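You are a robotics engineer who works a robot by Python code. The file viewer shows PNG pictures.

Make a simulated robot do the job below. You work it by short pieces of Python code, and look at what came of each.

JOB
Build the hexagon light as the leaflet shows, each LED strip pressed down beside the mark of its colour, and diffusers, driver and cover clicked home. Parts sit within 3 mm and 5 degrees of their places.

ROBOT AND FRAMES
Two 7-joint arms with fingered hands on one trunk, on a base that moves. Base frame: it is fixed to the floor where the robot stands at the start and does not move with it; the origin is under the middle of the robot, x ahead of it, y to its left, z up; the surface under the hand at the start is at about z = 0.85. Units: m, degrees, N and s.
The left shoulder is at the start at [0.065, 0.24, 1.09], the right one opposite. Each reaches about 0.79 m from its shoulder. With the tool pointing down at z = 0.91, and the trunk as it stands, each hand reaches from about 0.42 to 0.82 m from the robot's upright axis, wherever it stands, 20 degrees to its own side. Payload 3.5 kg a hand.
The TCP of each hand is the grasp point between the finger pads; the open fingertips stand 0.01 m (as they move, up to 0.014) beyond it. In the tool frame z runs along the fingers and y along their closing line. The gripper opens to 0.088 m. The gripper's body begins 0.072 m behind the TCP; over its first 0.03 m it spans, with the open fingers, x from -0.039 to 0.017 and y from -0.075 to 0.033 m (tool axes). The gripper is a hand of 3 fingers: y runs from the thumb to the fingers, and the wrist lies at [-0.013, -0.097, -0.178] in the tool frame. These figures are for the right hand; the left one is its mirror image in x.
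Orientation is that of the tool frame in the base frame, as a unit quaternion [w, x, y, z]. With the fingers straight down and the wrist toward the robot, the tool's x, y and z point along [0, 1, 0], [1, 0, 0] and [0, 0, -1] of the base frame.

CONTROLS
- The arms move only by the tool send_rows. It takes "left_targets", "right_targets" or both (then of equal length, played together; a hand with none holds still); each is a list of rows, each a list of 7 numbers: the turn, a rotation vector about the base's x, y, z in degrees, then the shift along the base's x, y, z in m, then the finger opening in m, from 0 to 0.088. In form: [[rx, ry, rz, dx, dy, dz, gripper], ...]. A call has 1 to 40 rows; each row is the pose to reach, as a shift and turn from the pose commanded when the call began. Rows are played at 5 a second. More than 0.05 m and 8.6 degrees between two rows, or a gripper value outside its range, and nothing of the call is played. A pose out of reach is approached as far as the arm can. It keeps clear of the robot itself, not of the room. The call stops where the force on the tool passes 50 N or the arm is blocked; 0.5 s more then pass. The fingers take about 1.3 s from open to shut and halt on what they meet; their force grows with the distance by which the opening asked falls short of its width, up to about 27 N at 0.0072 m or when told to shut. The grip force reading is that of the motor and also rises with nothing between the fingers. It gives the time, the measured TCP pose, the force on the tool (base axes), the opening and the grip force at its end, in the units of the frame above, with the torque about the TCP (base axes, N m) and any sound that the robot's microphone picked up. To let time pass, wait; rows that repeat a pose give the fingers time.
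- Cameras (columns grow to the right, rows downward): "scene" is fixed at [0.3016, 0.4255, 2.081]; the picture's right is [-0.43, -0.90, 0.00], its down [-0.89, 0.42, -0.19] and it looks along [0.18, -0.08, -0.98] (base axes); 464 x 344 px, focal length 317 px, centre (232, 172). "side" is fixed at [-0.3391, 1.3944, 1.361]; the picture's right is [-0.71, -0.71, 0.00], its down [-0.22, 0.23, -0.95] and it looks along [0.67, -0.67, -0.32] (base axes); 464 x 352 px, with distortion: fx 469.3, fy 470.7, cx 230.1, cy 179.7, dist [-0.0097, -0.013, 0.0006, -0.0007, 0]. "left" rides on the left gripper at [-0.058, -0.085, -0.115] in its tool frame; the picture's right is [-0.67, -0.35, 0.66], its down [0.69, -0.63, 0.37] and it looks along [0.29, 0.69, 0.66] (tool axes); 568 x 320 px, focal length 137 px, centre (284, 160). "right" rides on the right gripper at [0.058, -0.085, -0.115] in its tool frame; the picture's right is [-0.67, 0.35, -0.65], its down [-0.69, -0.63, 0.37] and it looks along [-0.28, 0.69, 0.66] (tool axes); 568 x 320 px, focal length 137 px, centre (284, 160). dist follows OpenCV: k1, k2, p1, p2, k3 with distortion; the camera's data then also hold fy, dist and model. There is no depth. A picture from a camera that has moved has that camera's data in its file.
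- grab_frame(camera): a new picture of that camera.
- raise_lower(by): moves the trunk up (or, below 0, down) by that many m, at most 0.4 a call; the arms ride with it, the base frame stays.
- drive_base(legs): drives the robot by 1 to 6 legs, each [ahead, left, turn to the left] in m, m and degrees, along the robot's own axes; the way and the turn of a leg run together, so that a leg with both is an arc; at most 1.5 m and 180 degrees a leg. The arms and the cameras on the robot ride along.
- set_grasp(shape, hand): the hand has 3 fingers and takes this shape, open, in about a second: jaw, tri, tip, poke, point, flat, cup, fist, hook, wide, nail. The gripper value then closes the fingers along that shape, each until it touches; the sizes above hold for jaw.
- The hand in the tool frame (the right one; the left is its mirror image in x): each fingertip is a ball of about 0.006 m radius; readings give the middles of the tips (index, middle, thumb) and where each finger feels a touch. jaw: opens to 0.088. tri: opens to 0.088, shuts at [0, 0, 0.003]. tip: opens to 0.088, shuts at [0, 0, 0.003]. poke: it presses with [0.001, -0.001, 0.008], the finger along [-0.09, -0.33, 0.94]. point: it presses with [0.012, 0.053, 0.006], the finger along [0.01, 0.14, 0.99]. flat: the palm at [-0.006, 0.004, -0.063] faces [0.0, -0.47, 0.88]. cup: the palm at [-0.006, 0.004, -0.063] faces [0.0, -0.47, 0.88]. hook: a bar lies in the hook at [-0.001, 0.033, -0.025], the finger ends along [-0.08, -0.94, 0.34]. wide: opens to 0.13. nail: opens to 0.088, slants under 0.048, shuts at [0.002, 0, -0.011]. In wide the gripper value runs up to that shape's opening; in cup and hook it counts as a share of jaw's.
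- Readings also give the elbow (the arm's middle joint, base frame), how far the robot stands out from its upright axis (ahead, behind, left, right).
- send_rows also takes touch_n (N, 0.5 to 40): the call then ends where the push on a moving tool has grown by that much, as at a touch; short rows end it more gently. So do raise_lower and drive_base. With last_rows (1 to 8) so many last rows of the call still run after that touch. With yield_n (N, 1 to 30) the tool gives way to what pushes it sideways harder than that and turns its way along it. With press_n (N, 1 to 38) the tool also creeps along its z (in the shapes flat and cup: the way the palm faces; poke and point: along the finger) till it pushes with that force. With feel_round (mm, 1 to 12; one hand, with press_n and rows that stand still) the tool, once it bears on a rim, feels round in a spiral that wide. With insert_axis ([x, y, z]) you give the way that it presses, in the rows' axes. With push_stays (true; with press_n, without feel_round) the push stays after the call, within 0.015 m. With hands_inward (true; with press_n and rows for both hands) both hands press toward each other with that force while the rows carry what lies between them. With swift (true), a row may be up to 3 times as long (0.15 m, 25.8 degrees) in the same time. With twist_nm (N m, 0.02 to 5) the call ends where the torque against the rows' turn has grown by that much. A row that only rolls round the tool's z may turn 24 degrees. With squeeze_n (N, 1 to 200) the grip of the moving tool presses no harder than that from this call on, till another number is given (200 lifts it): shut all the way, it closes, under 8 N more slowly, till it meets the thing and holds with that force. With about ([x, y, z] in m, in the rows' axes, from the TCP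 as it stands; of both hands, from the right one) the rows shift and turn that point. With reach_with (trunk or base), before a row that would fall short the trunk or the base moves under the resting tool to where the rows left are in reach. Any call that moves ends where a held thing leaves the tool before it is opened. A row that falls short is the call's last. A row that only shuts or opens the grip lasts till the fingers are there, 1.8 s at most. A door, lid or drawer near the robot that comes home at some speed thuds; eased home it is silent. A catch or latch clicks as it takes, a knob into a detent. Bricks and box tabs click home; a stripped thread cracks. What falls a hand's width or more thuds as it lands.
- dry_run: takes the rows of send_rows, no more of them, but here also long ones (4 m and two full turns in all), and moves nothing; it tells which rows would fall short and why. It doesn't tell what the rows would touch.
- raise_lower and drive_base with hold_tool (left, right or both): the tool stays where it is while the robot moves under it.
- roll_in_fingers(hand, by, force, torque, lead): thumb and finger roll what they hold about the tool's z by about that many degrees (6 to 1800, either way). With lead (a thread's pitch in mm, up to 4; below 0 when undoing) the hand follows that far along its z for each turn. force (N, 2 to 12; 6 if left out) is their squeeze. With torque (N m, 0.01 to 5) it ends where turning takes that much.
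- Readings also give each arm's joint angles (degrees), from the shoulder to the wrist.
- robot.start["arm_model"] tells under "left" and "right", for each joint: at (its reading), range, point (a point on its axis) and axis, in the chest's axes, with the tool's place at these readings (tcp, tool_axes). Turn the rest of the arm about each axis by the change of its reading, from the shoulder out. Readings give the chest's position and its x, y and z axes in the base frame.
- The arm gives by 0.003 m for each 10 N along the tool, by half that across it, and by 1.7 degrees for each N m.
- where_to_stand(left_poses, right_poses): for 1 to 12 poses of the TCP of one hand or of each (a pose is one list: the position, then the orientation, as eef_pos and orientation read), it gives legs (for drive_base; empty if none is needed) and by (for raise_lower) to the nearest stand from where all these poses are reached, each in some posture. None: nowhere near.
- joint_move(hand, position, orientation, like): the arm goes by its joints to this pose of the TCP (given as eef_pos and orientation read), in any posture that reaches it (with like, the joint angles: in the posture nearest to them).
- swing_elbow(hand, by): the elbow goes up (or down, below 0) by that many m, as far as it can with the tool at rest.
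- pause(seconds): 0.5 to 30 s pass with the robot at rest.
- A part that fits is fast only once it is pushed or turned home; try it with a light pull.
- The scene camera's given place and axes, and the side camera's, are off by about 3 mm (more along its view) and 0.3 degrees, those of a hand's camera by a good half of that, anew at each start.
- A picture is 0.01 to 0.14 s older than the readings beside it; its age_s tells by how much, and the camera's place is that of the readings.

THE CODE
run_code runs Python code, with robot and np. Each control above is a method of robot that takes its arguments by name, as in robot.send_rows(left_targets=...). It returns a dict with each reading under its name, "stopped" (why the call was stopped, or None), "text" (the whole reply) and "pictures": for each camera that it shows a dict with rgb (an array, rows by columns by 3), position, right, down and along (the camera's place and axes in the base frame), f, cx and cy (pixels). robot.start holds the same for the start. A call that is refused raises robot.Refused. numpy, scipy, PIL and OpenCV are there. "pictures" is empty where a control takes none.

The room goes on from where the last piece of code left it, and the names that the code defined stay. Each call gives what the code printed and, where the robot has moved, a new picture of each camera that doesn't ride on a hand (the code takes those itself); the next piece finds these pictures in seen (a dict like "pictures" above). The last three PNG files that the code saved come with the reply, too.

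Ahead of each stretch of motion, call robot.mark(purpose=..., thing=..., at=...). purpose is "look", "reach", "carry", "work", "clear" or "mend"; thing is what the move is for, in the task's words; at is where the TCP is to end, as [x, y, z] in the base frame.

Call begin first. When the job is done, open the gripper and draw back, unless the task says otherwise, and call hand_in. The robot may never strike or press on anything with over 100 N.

Request:
begin()

```text
The code runs in /workdir/runs/start0.
time_s: 0.0
left_eef_pos: [0.3271, 0.3867, 1.1371]
left_orientation: [0.0, 0.707, 0.707, 0.001]
left_wrist_force: [-0.6, 0.3, 0.4]
left_torque: [0.02, -0.01, 0.0]
left_width: 0.0877
left_finger_force: 0.0
left_shape: jaw
left_fingertips: [[-0.0047, 0.0494, 0.0013], [0.0096, 0.0501, 0.0026], [0.0003, -0.0505, 0.0003]]
left_joint angles: [-19.5, 91.9, 81.6, 125.5, 144.4, -121.3, 77.3]
left_elbow: [0.0587, 0.5395, 1.1318]
right_eef_pos: [0.405, 0.0117, 1.0781]
right_orientation: [0.0, 0.707, 0.707, -0.001]
right_wrist_force: [-0.8, -0.3, 0.1]
right_torque: [-0.01, 0.05, 0.01]
right_width: 0.0875
right_finger_force: 0.1
right_shape: jaw
right_fingertips: [[0.0053, 0.0491, 0.0016], [-0.0096, 0.0501, 0.0032], [-0.0003, -0.0501, 0.0007]]
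right_joint angles: [130.5, 45.3, -76.5, 120.3, -128.9, 110.5, -111.8]
right_elbow: [0.3369, -0.2882, 1.2814]
trunk travel left (down, up): [-0.175, 0.28]
robot x, y, heading: [-0.0045, 0.001, -0.1]
stands out: [0.469, 0.23, 0.61, 0.342]
chest position: [0.0336, 0.0019, 1.0944]
chest axes: [[0.9783, -0.0003, -0.2074], [0.0, 1.0, -0.0015], [0.2074, 0.0014, 0.9783]]
at 0 s; pictures: scene, side
```

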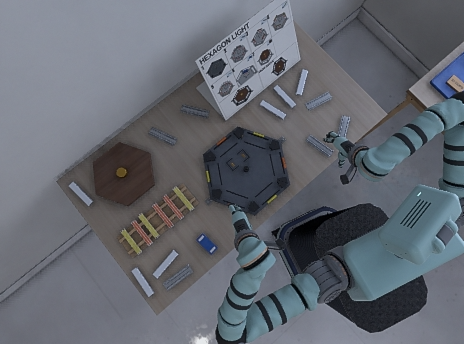

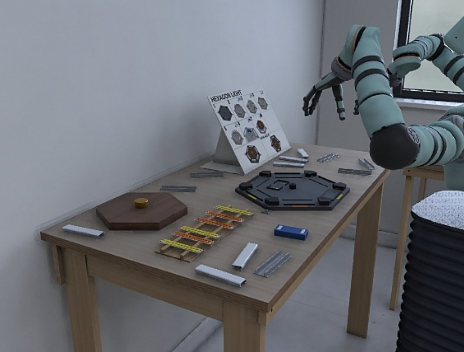

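```python
from PIL import Image
import numpy as np, cv2, os, json
print(robot.start.keys())
print(robot.start['arm_model'])
P=robot.start['pictures']
for k,v in P.items():
    print(k,{a:b for a,b in v.items() if a!='rgb'})
def save(img,name,s=1,crop=None):
    im=Image.fromarray(np.asarray(img).astype(np.uint8))
    if crop: im=im.crop(crop)
    im=im.resize((int(im.width*s),int(im.height*s)),Image.BICUBIC)
    im.save(name)
save(P['scene']['rgb'],'scene0.png',3)
L=robot.grab_frame(camera='left'); R=robot.grab_frame(camera='right')
print(L['text']); print(L.keys())
save(L['pictures']['left']['rgb'],'l0.png',2.5)
save(R['pictures']['right']['rgb'],'r0.png',2.5)
```

```text
dict_keys(['stopped', 'text', 'time_s', 'left_eef_pos', 'left_orientation', 'left_wrist_force', 'left_torque', 'left_width', 'left_finger_force', 'left_shape', 'left_fingertips', 'left_joint angles', 'left_elbow', 'right_eef_pos', 'right_orientation', 'right_wrist_force', 'right_torque', 'right_width', 'right_finger_force', 'right_shape', 'right_fingertips', 'right_joint angles', 'right_elbow', 'trunk travel left (down, up)', 'robot x, y, heading', 'stands out', 'chest position', 'chest axes', 'pictures', 'arm_model'])
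{'left': {'at': [-19.49, 91.89, 81.61, 125.46, 144.45, -121.33, 77.35], 'range': [[-66.0, 170.0], [-23.0, 147.0], [-147.0, 147.0], [2.0, 144.0], [-164.0, 164.0], [-164.0, 164.0], [-172.0, 172.0]], 'point': [[0.0369, 0.1714, 0.001], [0.0303, 0.2384, 0.0022], [0.0223, 0.3283, 0.0066], [0.0167, 0.5379, 0.0425], [0.0607, 0.5083, 0.1225], [0.1425, 0.3956, 0.2581], [0.1841, 0.3956, 0.2221]], 'axis': [[0.0011, -0.9549, -0.2969], [0.9435, 0.0993, -0.3162], [0.0885, -0.9949, -0.0486], [0.8868, 0.1009, -0.4509], [-0.4207, 0.5798, -0.6977], [-0.9314, -0.1881, -0.3115], [-0.7558, -0.0013, 0.6548]], 'slides': [False, False, False, False, False, False, False], 'tcp': [0.2745, 0.3832, 0.1045], 'tool_axes': [[0.0007, 1.0, 0.0028], [0.9778, -0.0013, 0.2095], [0.2095, 0.0026, -0.9778]]}, 'right': {'at': [130.49, 45.33, -76.49, 120.33, -128.92, 110.48, -111.82], 'range': [[-66.0, 170.0], [-23.0, 147.0], [-147.0, 147.0], [2.0, 144.0], [-164.0, 164.0], [-164.0, 164.0], [-172.0, 172.0]], 'point': [[0.037, -0.1746, 0.0005], [0.0521, -0.2323, 0.0318], [0.1125, -0.2578, 0.094], [0.2592, -0.2896, 0.2448], [0.2634, -0.1939, 0.2491], [0.2306, -0.0052, 0.2156], [0.2721, -0.0051, 0.1795]], 'axis': [[-0.0005, -0.9558, 0.2941], [0.6512, -0.2235, -0.7252], [0.669, -0.2821, 0.6877], [-0.7169, -0.0007, 0.6972], [-0.1684, 0.9706, -0.1723], [-0.15, 0.3235, -0.9343], [0.7548, 0.002, -0.6559]], 'slides': [False, False, False, False, False, False, False], 'tcp': [0.3624, 0.0079, 0.0619], 'tool_axes': [[-0.001, 1.0, 0.0019], [0.9781, 0.0006, 0.2081], [0.2081, 0.0021, -0.9781]]}}
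scene {'position': array([0.3016, 0.4255, 2.081 ]), 'right': array([-0.428 , -0.9038,  0.    ]), 'down': array([-0.8865,  0.4198, -0.1948]), 'along': array([ 0.1761, -0.0834, -0.9808]), 'f': 317.3, 'cx': 232.0, 'cy': 172.0, 'age_s': 0.124}
right {'position': array([0.3184, 0.0711, 1.1926]), 'right': array([ 0.3489, -0.6699,  0.6554]), 'down': array([-0.6302, -0.6853, -0.365 ]), 'along': array([ 0.6937, -0.2857, -0.6613]), 'f': 136.9, 'cx': 284.0, 'cy': 160.0, 'age_s': 0.129}
left {'position': array([0.2411, 0.3303, 1.2513]), 'right': array([-0.3512, -0.6689, -0.6552]), 'down': array([-0.6276,  0.6874, -0.3655]), 'along': array([ 0.6948,  0.2828, -0.6612]), 'f': 136.9, 'cx': 284.0, 'cy': 160.0, 'age_s': 0.125}
side {'position': array([-0.3391,  1.3944,  1.361 ]), 'right': array([-0.708 , -0.7062,  0.    ]), 'down': array([-0.2246,  0.2251, -0.9481]), 'along': array([ 0.6696, -0.6712, -0.318 ]), 'f': 469.3, 'cx': 230.1, 'cy': 179.7, 'fy': 470.7, 'dist': array([-0.0097, -0.013 ,  0.0006, -0.0007,  0.    ]), 'model': 'radial', 'age_s': 0.129}
taken
dict_keys(['stopped', 'text', 'taken', 'pictures'])
at 0 s; pictures: scene0.png, l0.png, r0.png
```

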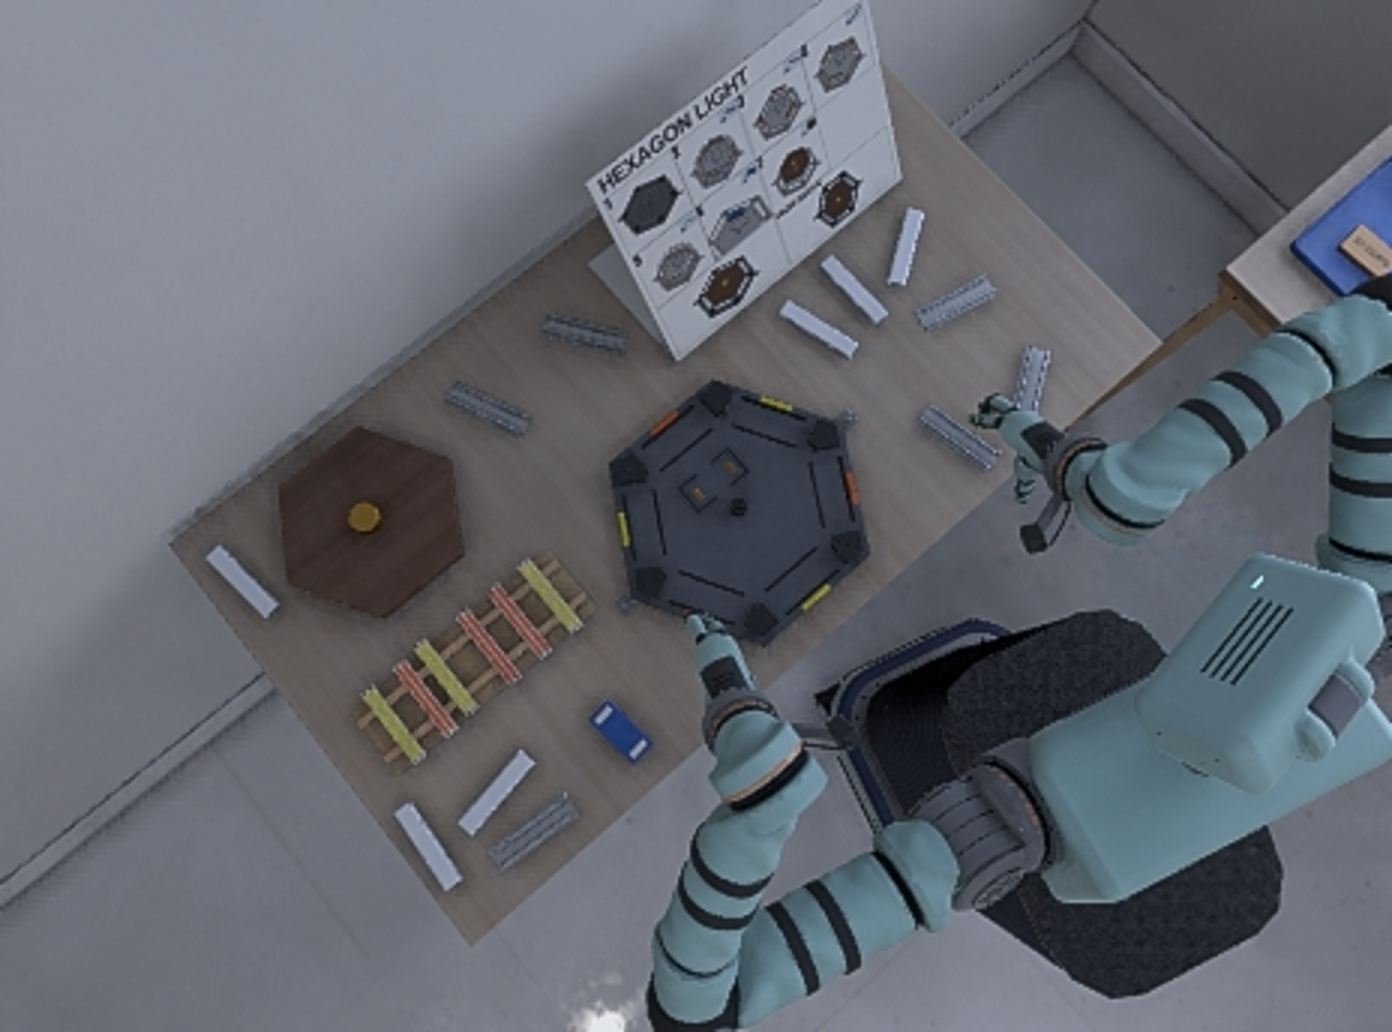

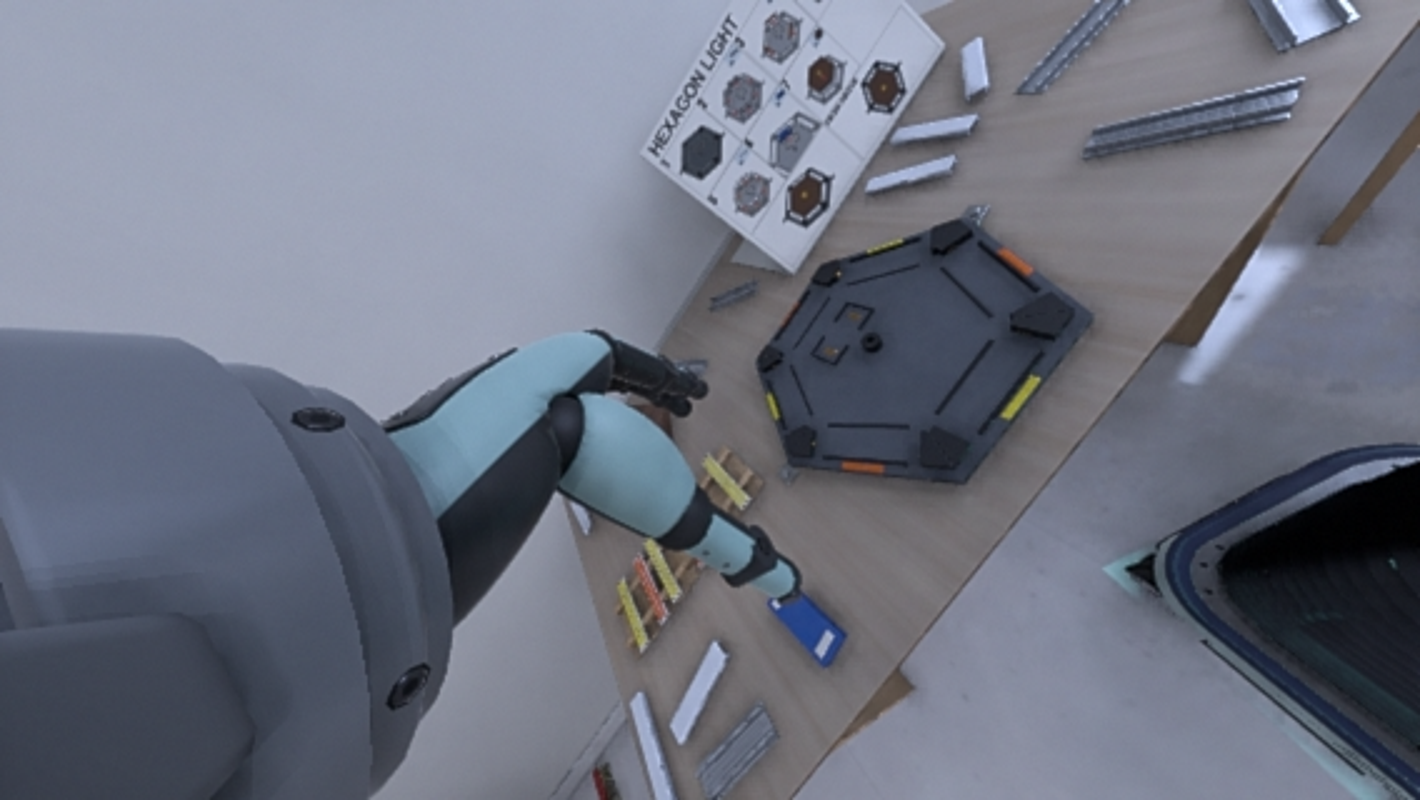

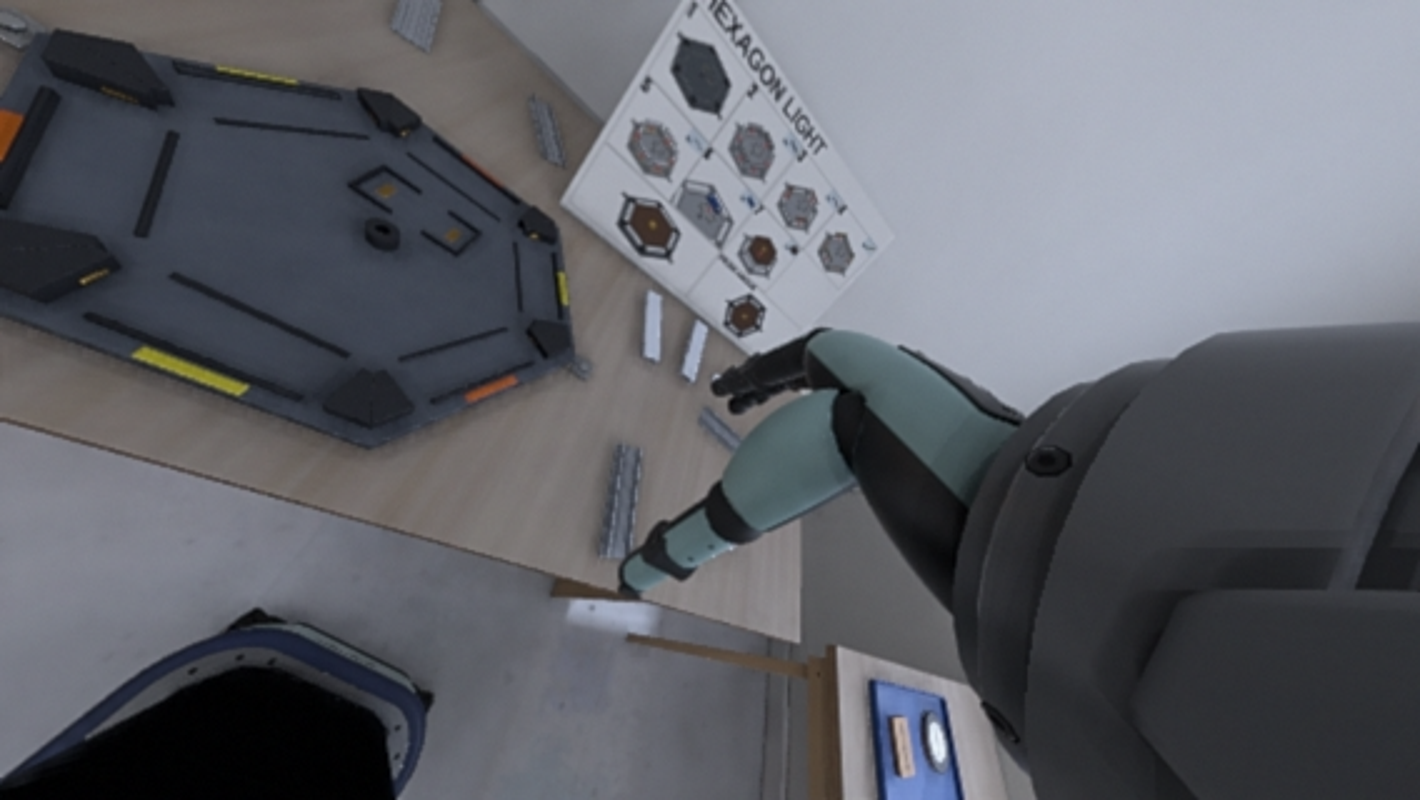

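```python
def avg(cam,n=6):
    fr=[robot.grab_frame(camera=cam)['pictures'][cam] for i in range(n)]
    p=dict(fr[-1]); p['rgb']=np.mean([f['rgb'].astype(float) for f in fr],0)
    print(cam,'noise',np.std(fr[0]['rgb'].astype(float)-fr[1]['rgb']))
    return p
S0=avg('scene');D0=avg('side');L0=avg('left');R0=avg('right')
save(S0['rgb'],'a.png',9,(185,0,310,125))
save(D0['rgb'],'b.png',10,(195,80,305,185))
save(R0['rgb'],'c.png',8,(220,0,370,150))
```

```text
scene noise 1.0803738278801456
side noise 1.086085334964884
left noise 1.7119016236094209
right noise 1.1331956155727425
at 0 s; pictures: a.png, b.png, c.png
```

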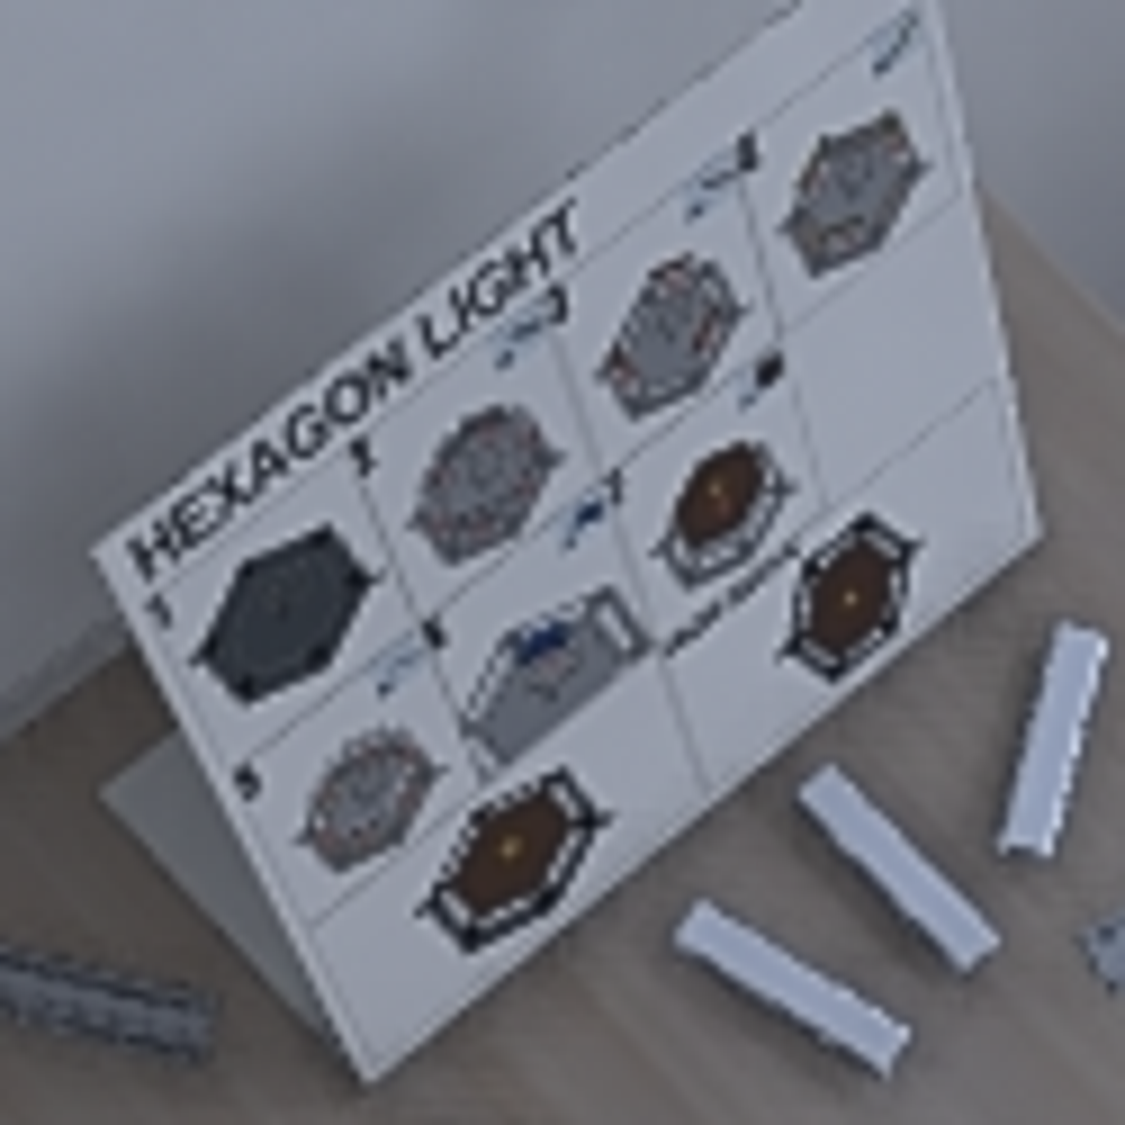

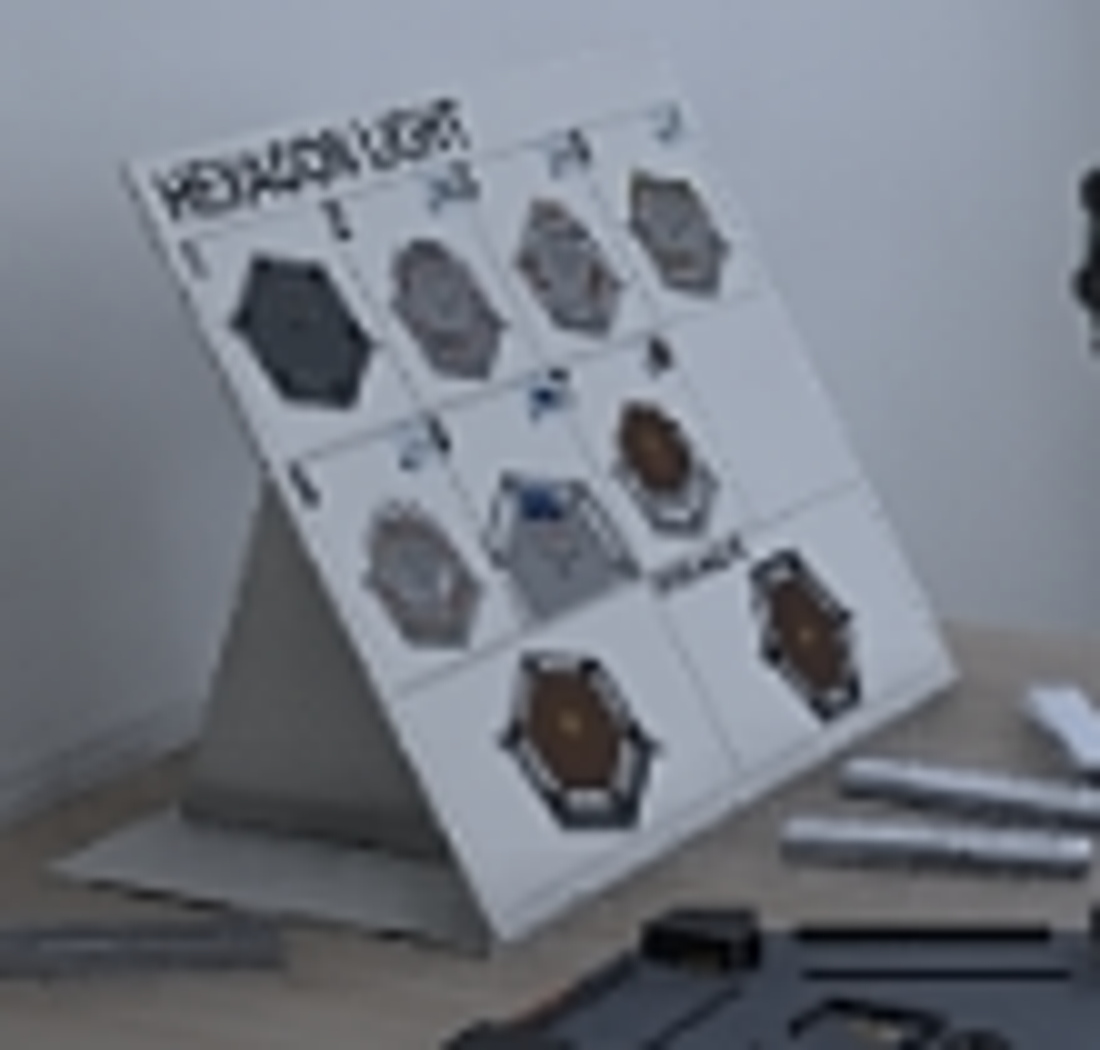

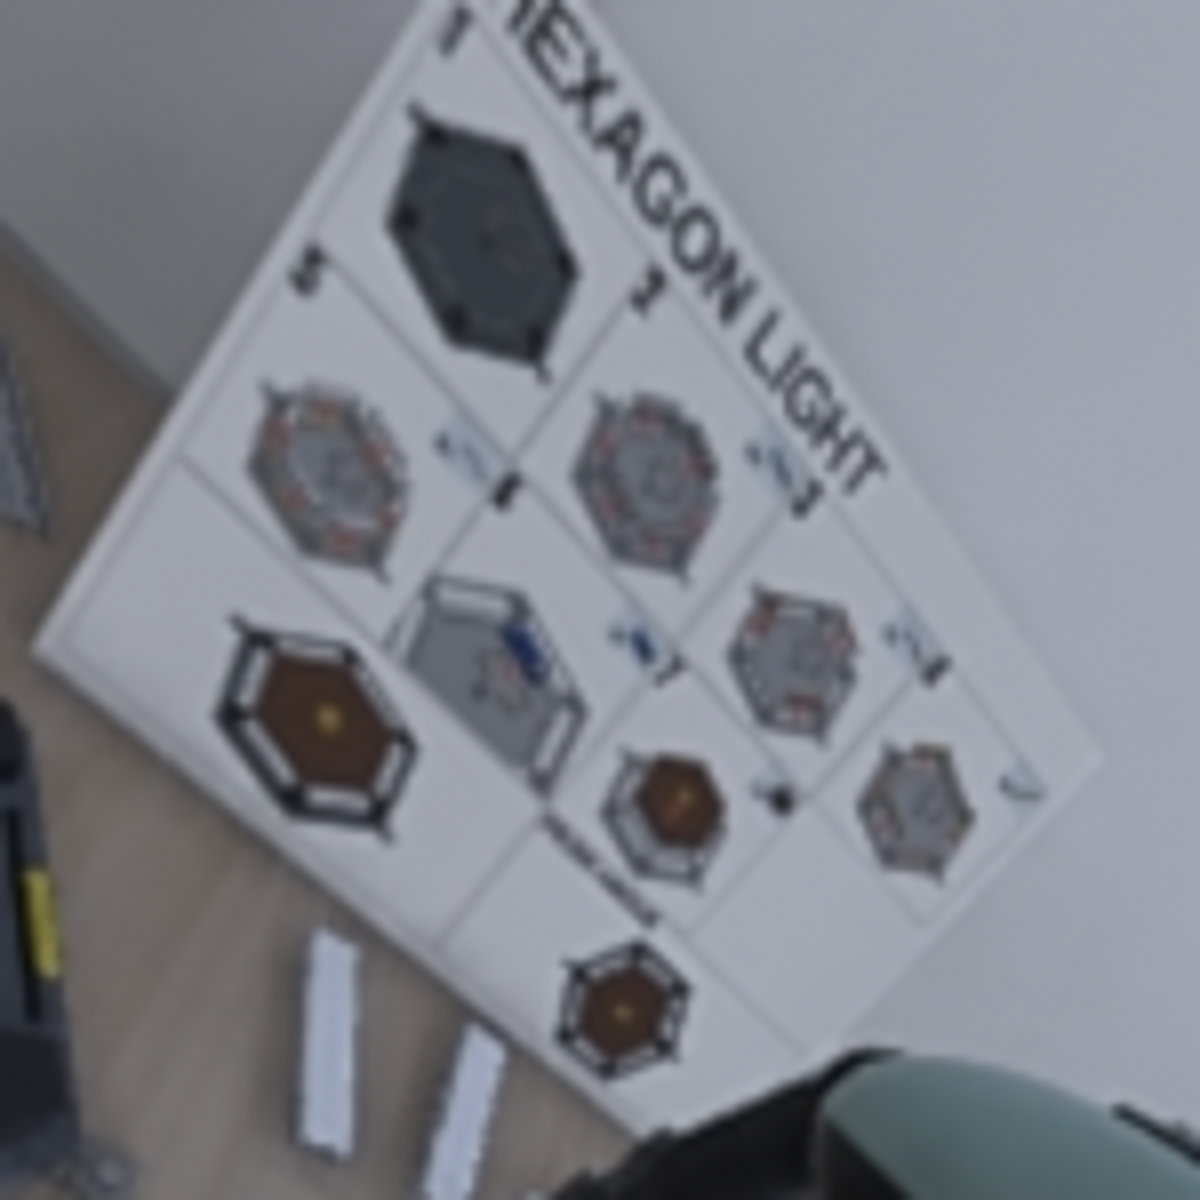

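```python
from scipy.spatial.transform import Rotation as Rot
from PIL import ImageDraw
def proj(p,X):
    X=np.asarray(X,float); d=X-p['position']
    x=d@p['right']; y=d@p['down']; z=d@p['along']
    z=np.where(z<1e-3,np.nan,z)
    x=x/z;y=y/z
    if 'dist' in p:
        k1,k2,p1,p2,k3=p['dist']; r2=x*x+y*y; f=1+k1*r2+k2*r2*r2+k3*r2**3
        x,y=x*f+2*p1*x*y+p2*(r2+2*x*x), y*f+p1*(r2+2*y*y)+2*p2*x*y
    return np.stack([p['cx']+p['f']*x,p['cy']+p.get('fy',p['f'])*y],-1)
def ray(p,u,v):
    x=(u-p['cx'])/p['f'];y=(v-p['cy'])/p.get('fy',p['f'])
    if 'dist' in p:
        k1,k2,p1,p2,k3=p['dist'];x0,y0=x,y
        for i in range(8):
            r2=x*x+y*y; f=1+k1*r2+k2*r2*r2+k3*r2**3
            x,y=(x0-(2*p1*x*y+p2*(r2+2*x*x)))/f,(y0-(p1*(r2+2*y*y)+2*p2*x*y))/f
    d=p['along']+x*p['right']+y*p['down']; return d/np.linalg.norm(d)
def onz(p,u,v,z):
    d=ray(p,u,v); return p['position']+d*(z-p['position'][2])/d[2]
def tri(obs):
    A=np.zeros((3,3));b=np.zeros(3)
    for p,u,v in obs:
        d=ray(p,u,v);M=np.eye(3)-np.outer(d,d);A+=M;b+=M@p['position']
    X=np.linalg.solve(A,b)
    return X,[np.round(proj(p,X)-[u,v],2) for p,u,v in obs]
# continuous pixel coords: pixel i spans [i,i+1]
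def samp(p,X,interp=cv2.INTER_CUBIC):
    uv=proj(p,X)-0.5
    uv=np.nan_to_num(uv,nan=-100).astype(np.float32)
    return np.clip(cv2.remap(np.asarray(p['rgb'],np.float32),uv[...,0],uv[...,1],interp),0,255)
def ortho(p,xr,yr,z,res=0.001,grid=0.05,gain=1.0):
    # up = +x, left = +y
    xs=np.arange(xr[1],xr[0],-res)-res/2; ys=np.arange(yr[1],yr[0],-res)-res/2
    Xg,Yg=np.meshgrid(xs,ys,indexing='ij')
    im=samp(p,np.stack([Xg,Yg,np.full_like(Xg,z)],-1))*gain
    im=Image.fromarray(np.clip(im,0,255).astype(np.uint8)); d=ImageDraw.Draw(im,'RGBA')
    if grid:
        for x in np.arange(np.ceil(xr[0]/grid)*grid,xr[1],grid):
            r=(xr[1]-x)/res; d.line([(0,r),(im.width,r)],fill=(0,255,255,50)); d.text((2,r),'%.2f'%x,fill=(255,255,0))
        for y in np.arange(np.ceil(yr[0]/grid)*grid,yr[1],grid):
            c=(yr[1]-y)/res; d.line([(c,0),(c,im.height)],fill=(0,255,255,50)); d.text((c,2),'%.2f'%y,fill=(255,255,0))
    return im
ortho(S0,(0.25,1.05),(-0.4,0.9),0.85,0.0008,gain=1.4).save('a.png')
ortho(L0,(0.25,1.05),(-0.4,0.9),0.85,0.0008,gain=1.4).save('b.png')
ortho(R0,(0.25,1.05),(-0.4,0.9),0.85,0.0008,gain=1.4).save('c.png')
```

```text
at 0 s; pictures: a.png, b.png, c.png
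```

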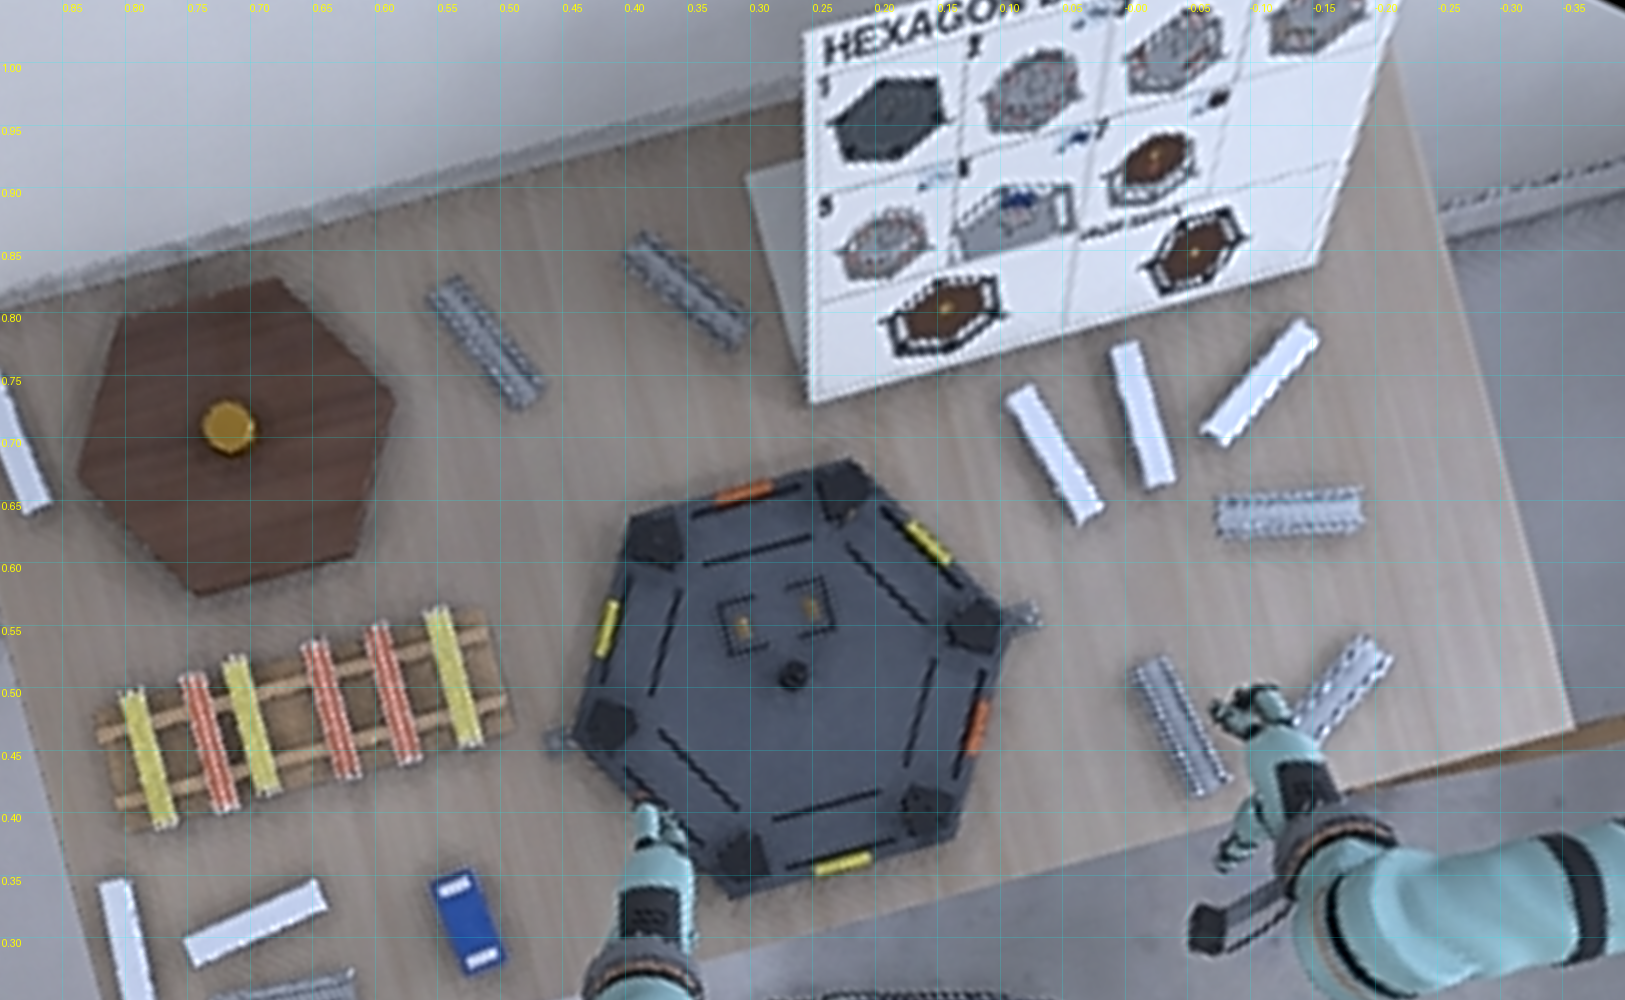

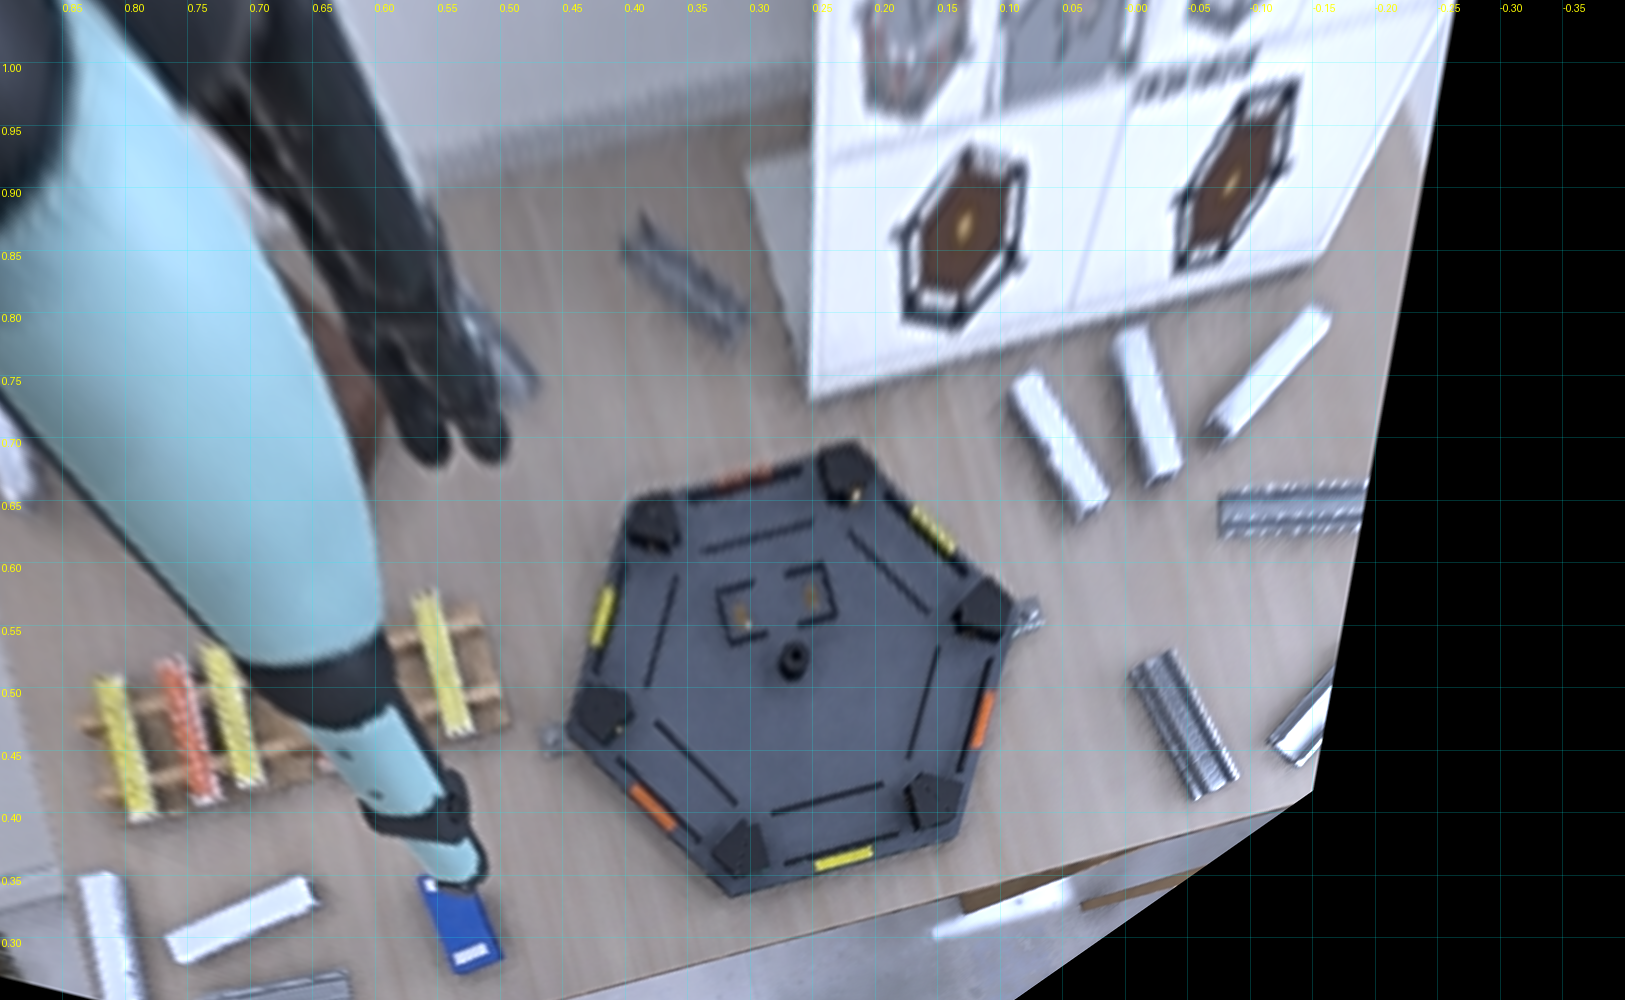

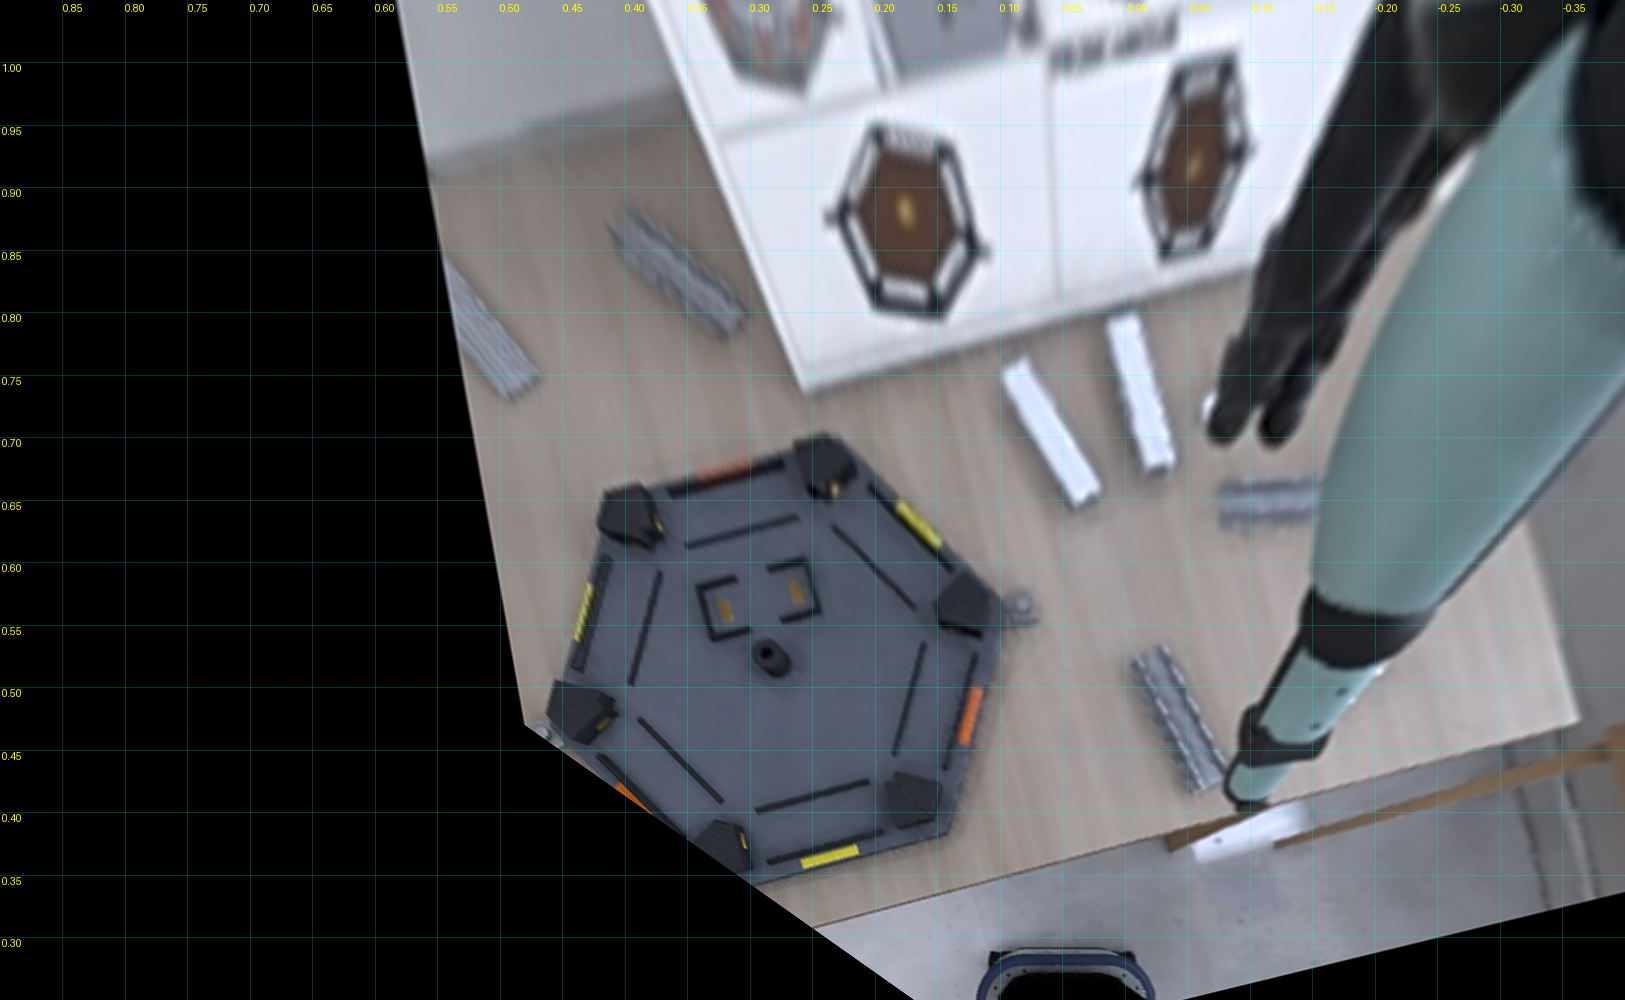

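```python
save(L0['rgb']*1.4.__float__() if False else np.clip(L0['rgb']*1.4,0,255),'a.png',7,(340,0,568,90))
save(np.clip(R0['rgb']*1.8,0,255),'b.png',6,(0,0,260,190))
save(np.clip(D0['rgb']*1.5,0,255),'c.png',6,(140,150,400,310))
```

```text
at 0 s; pictures: a.png, b.png, c.png
```

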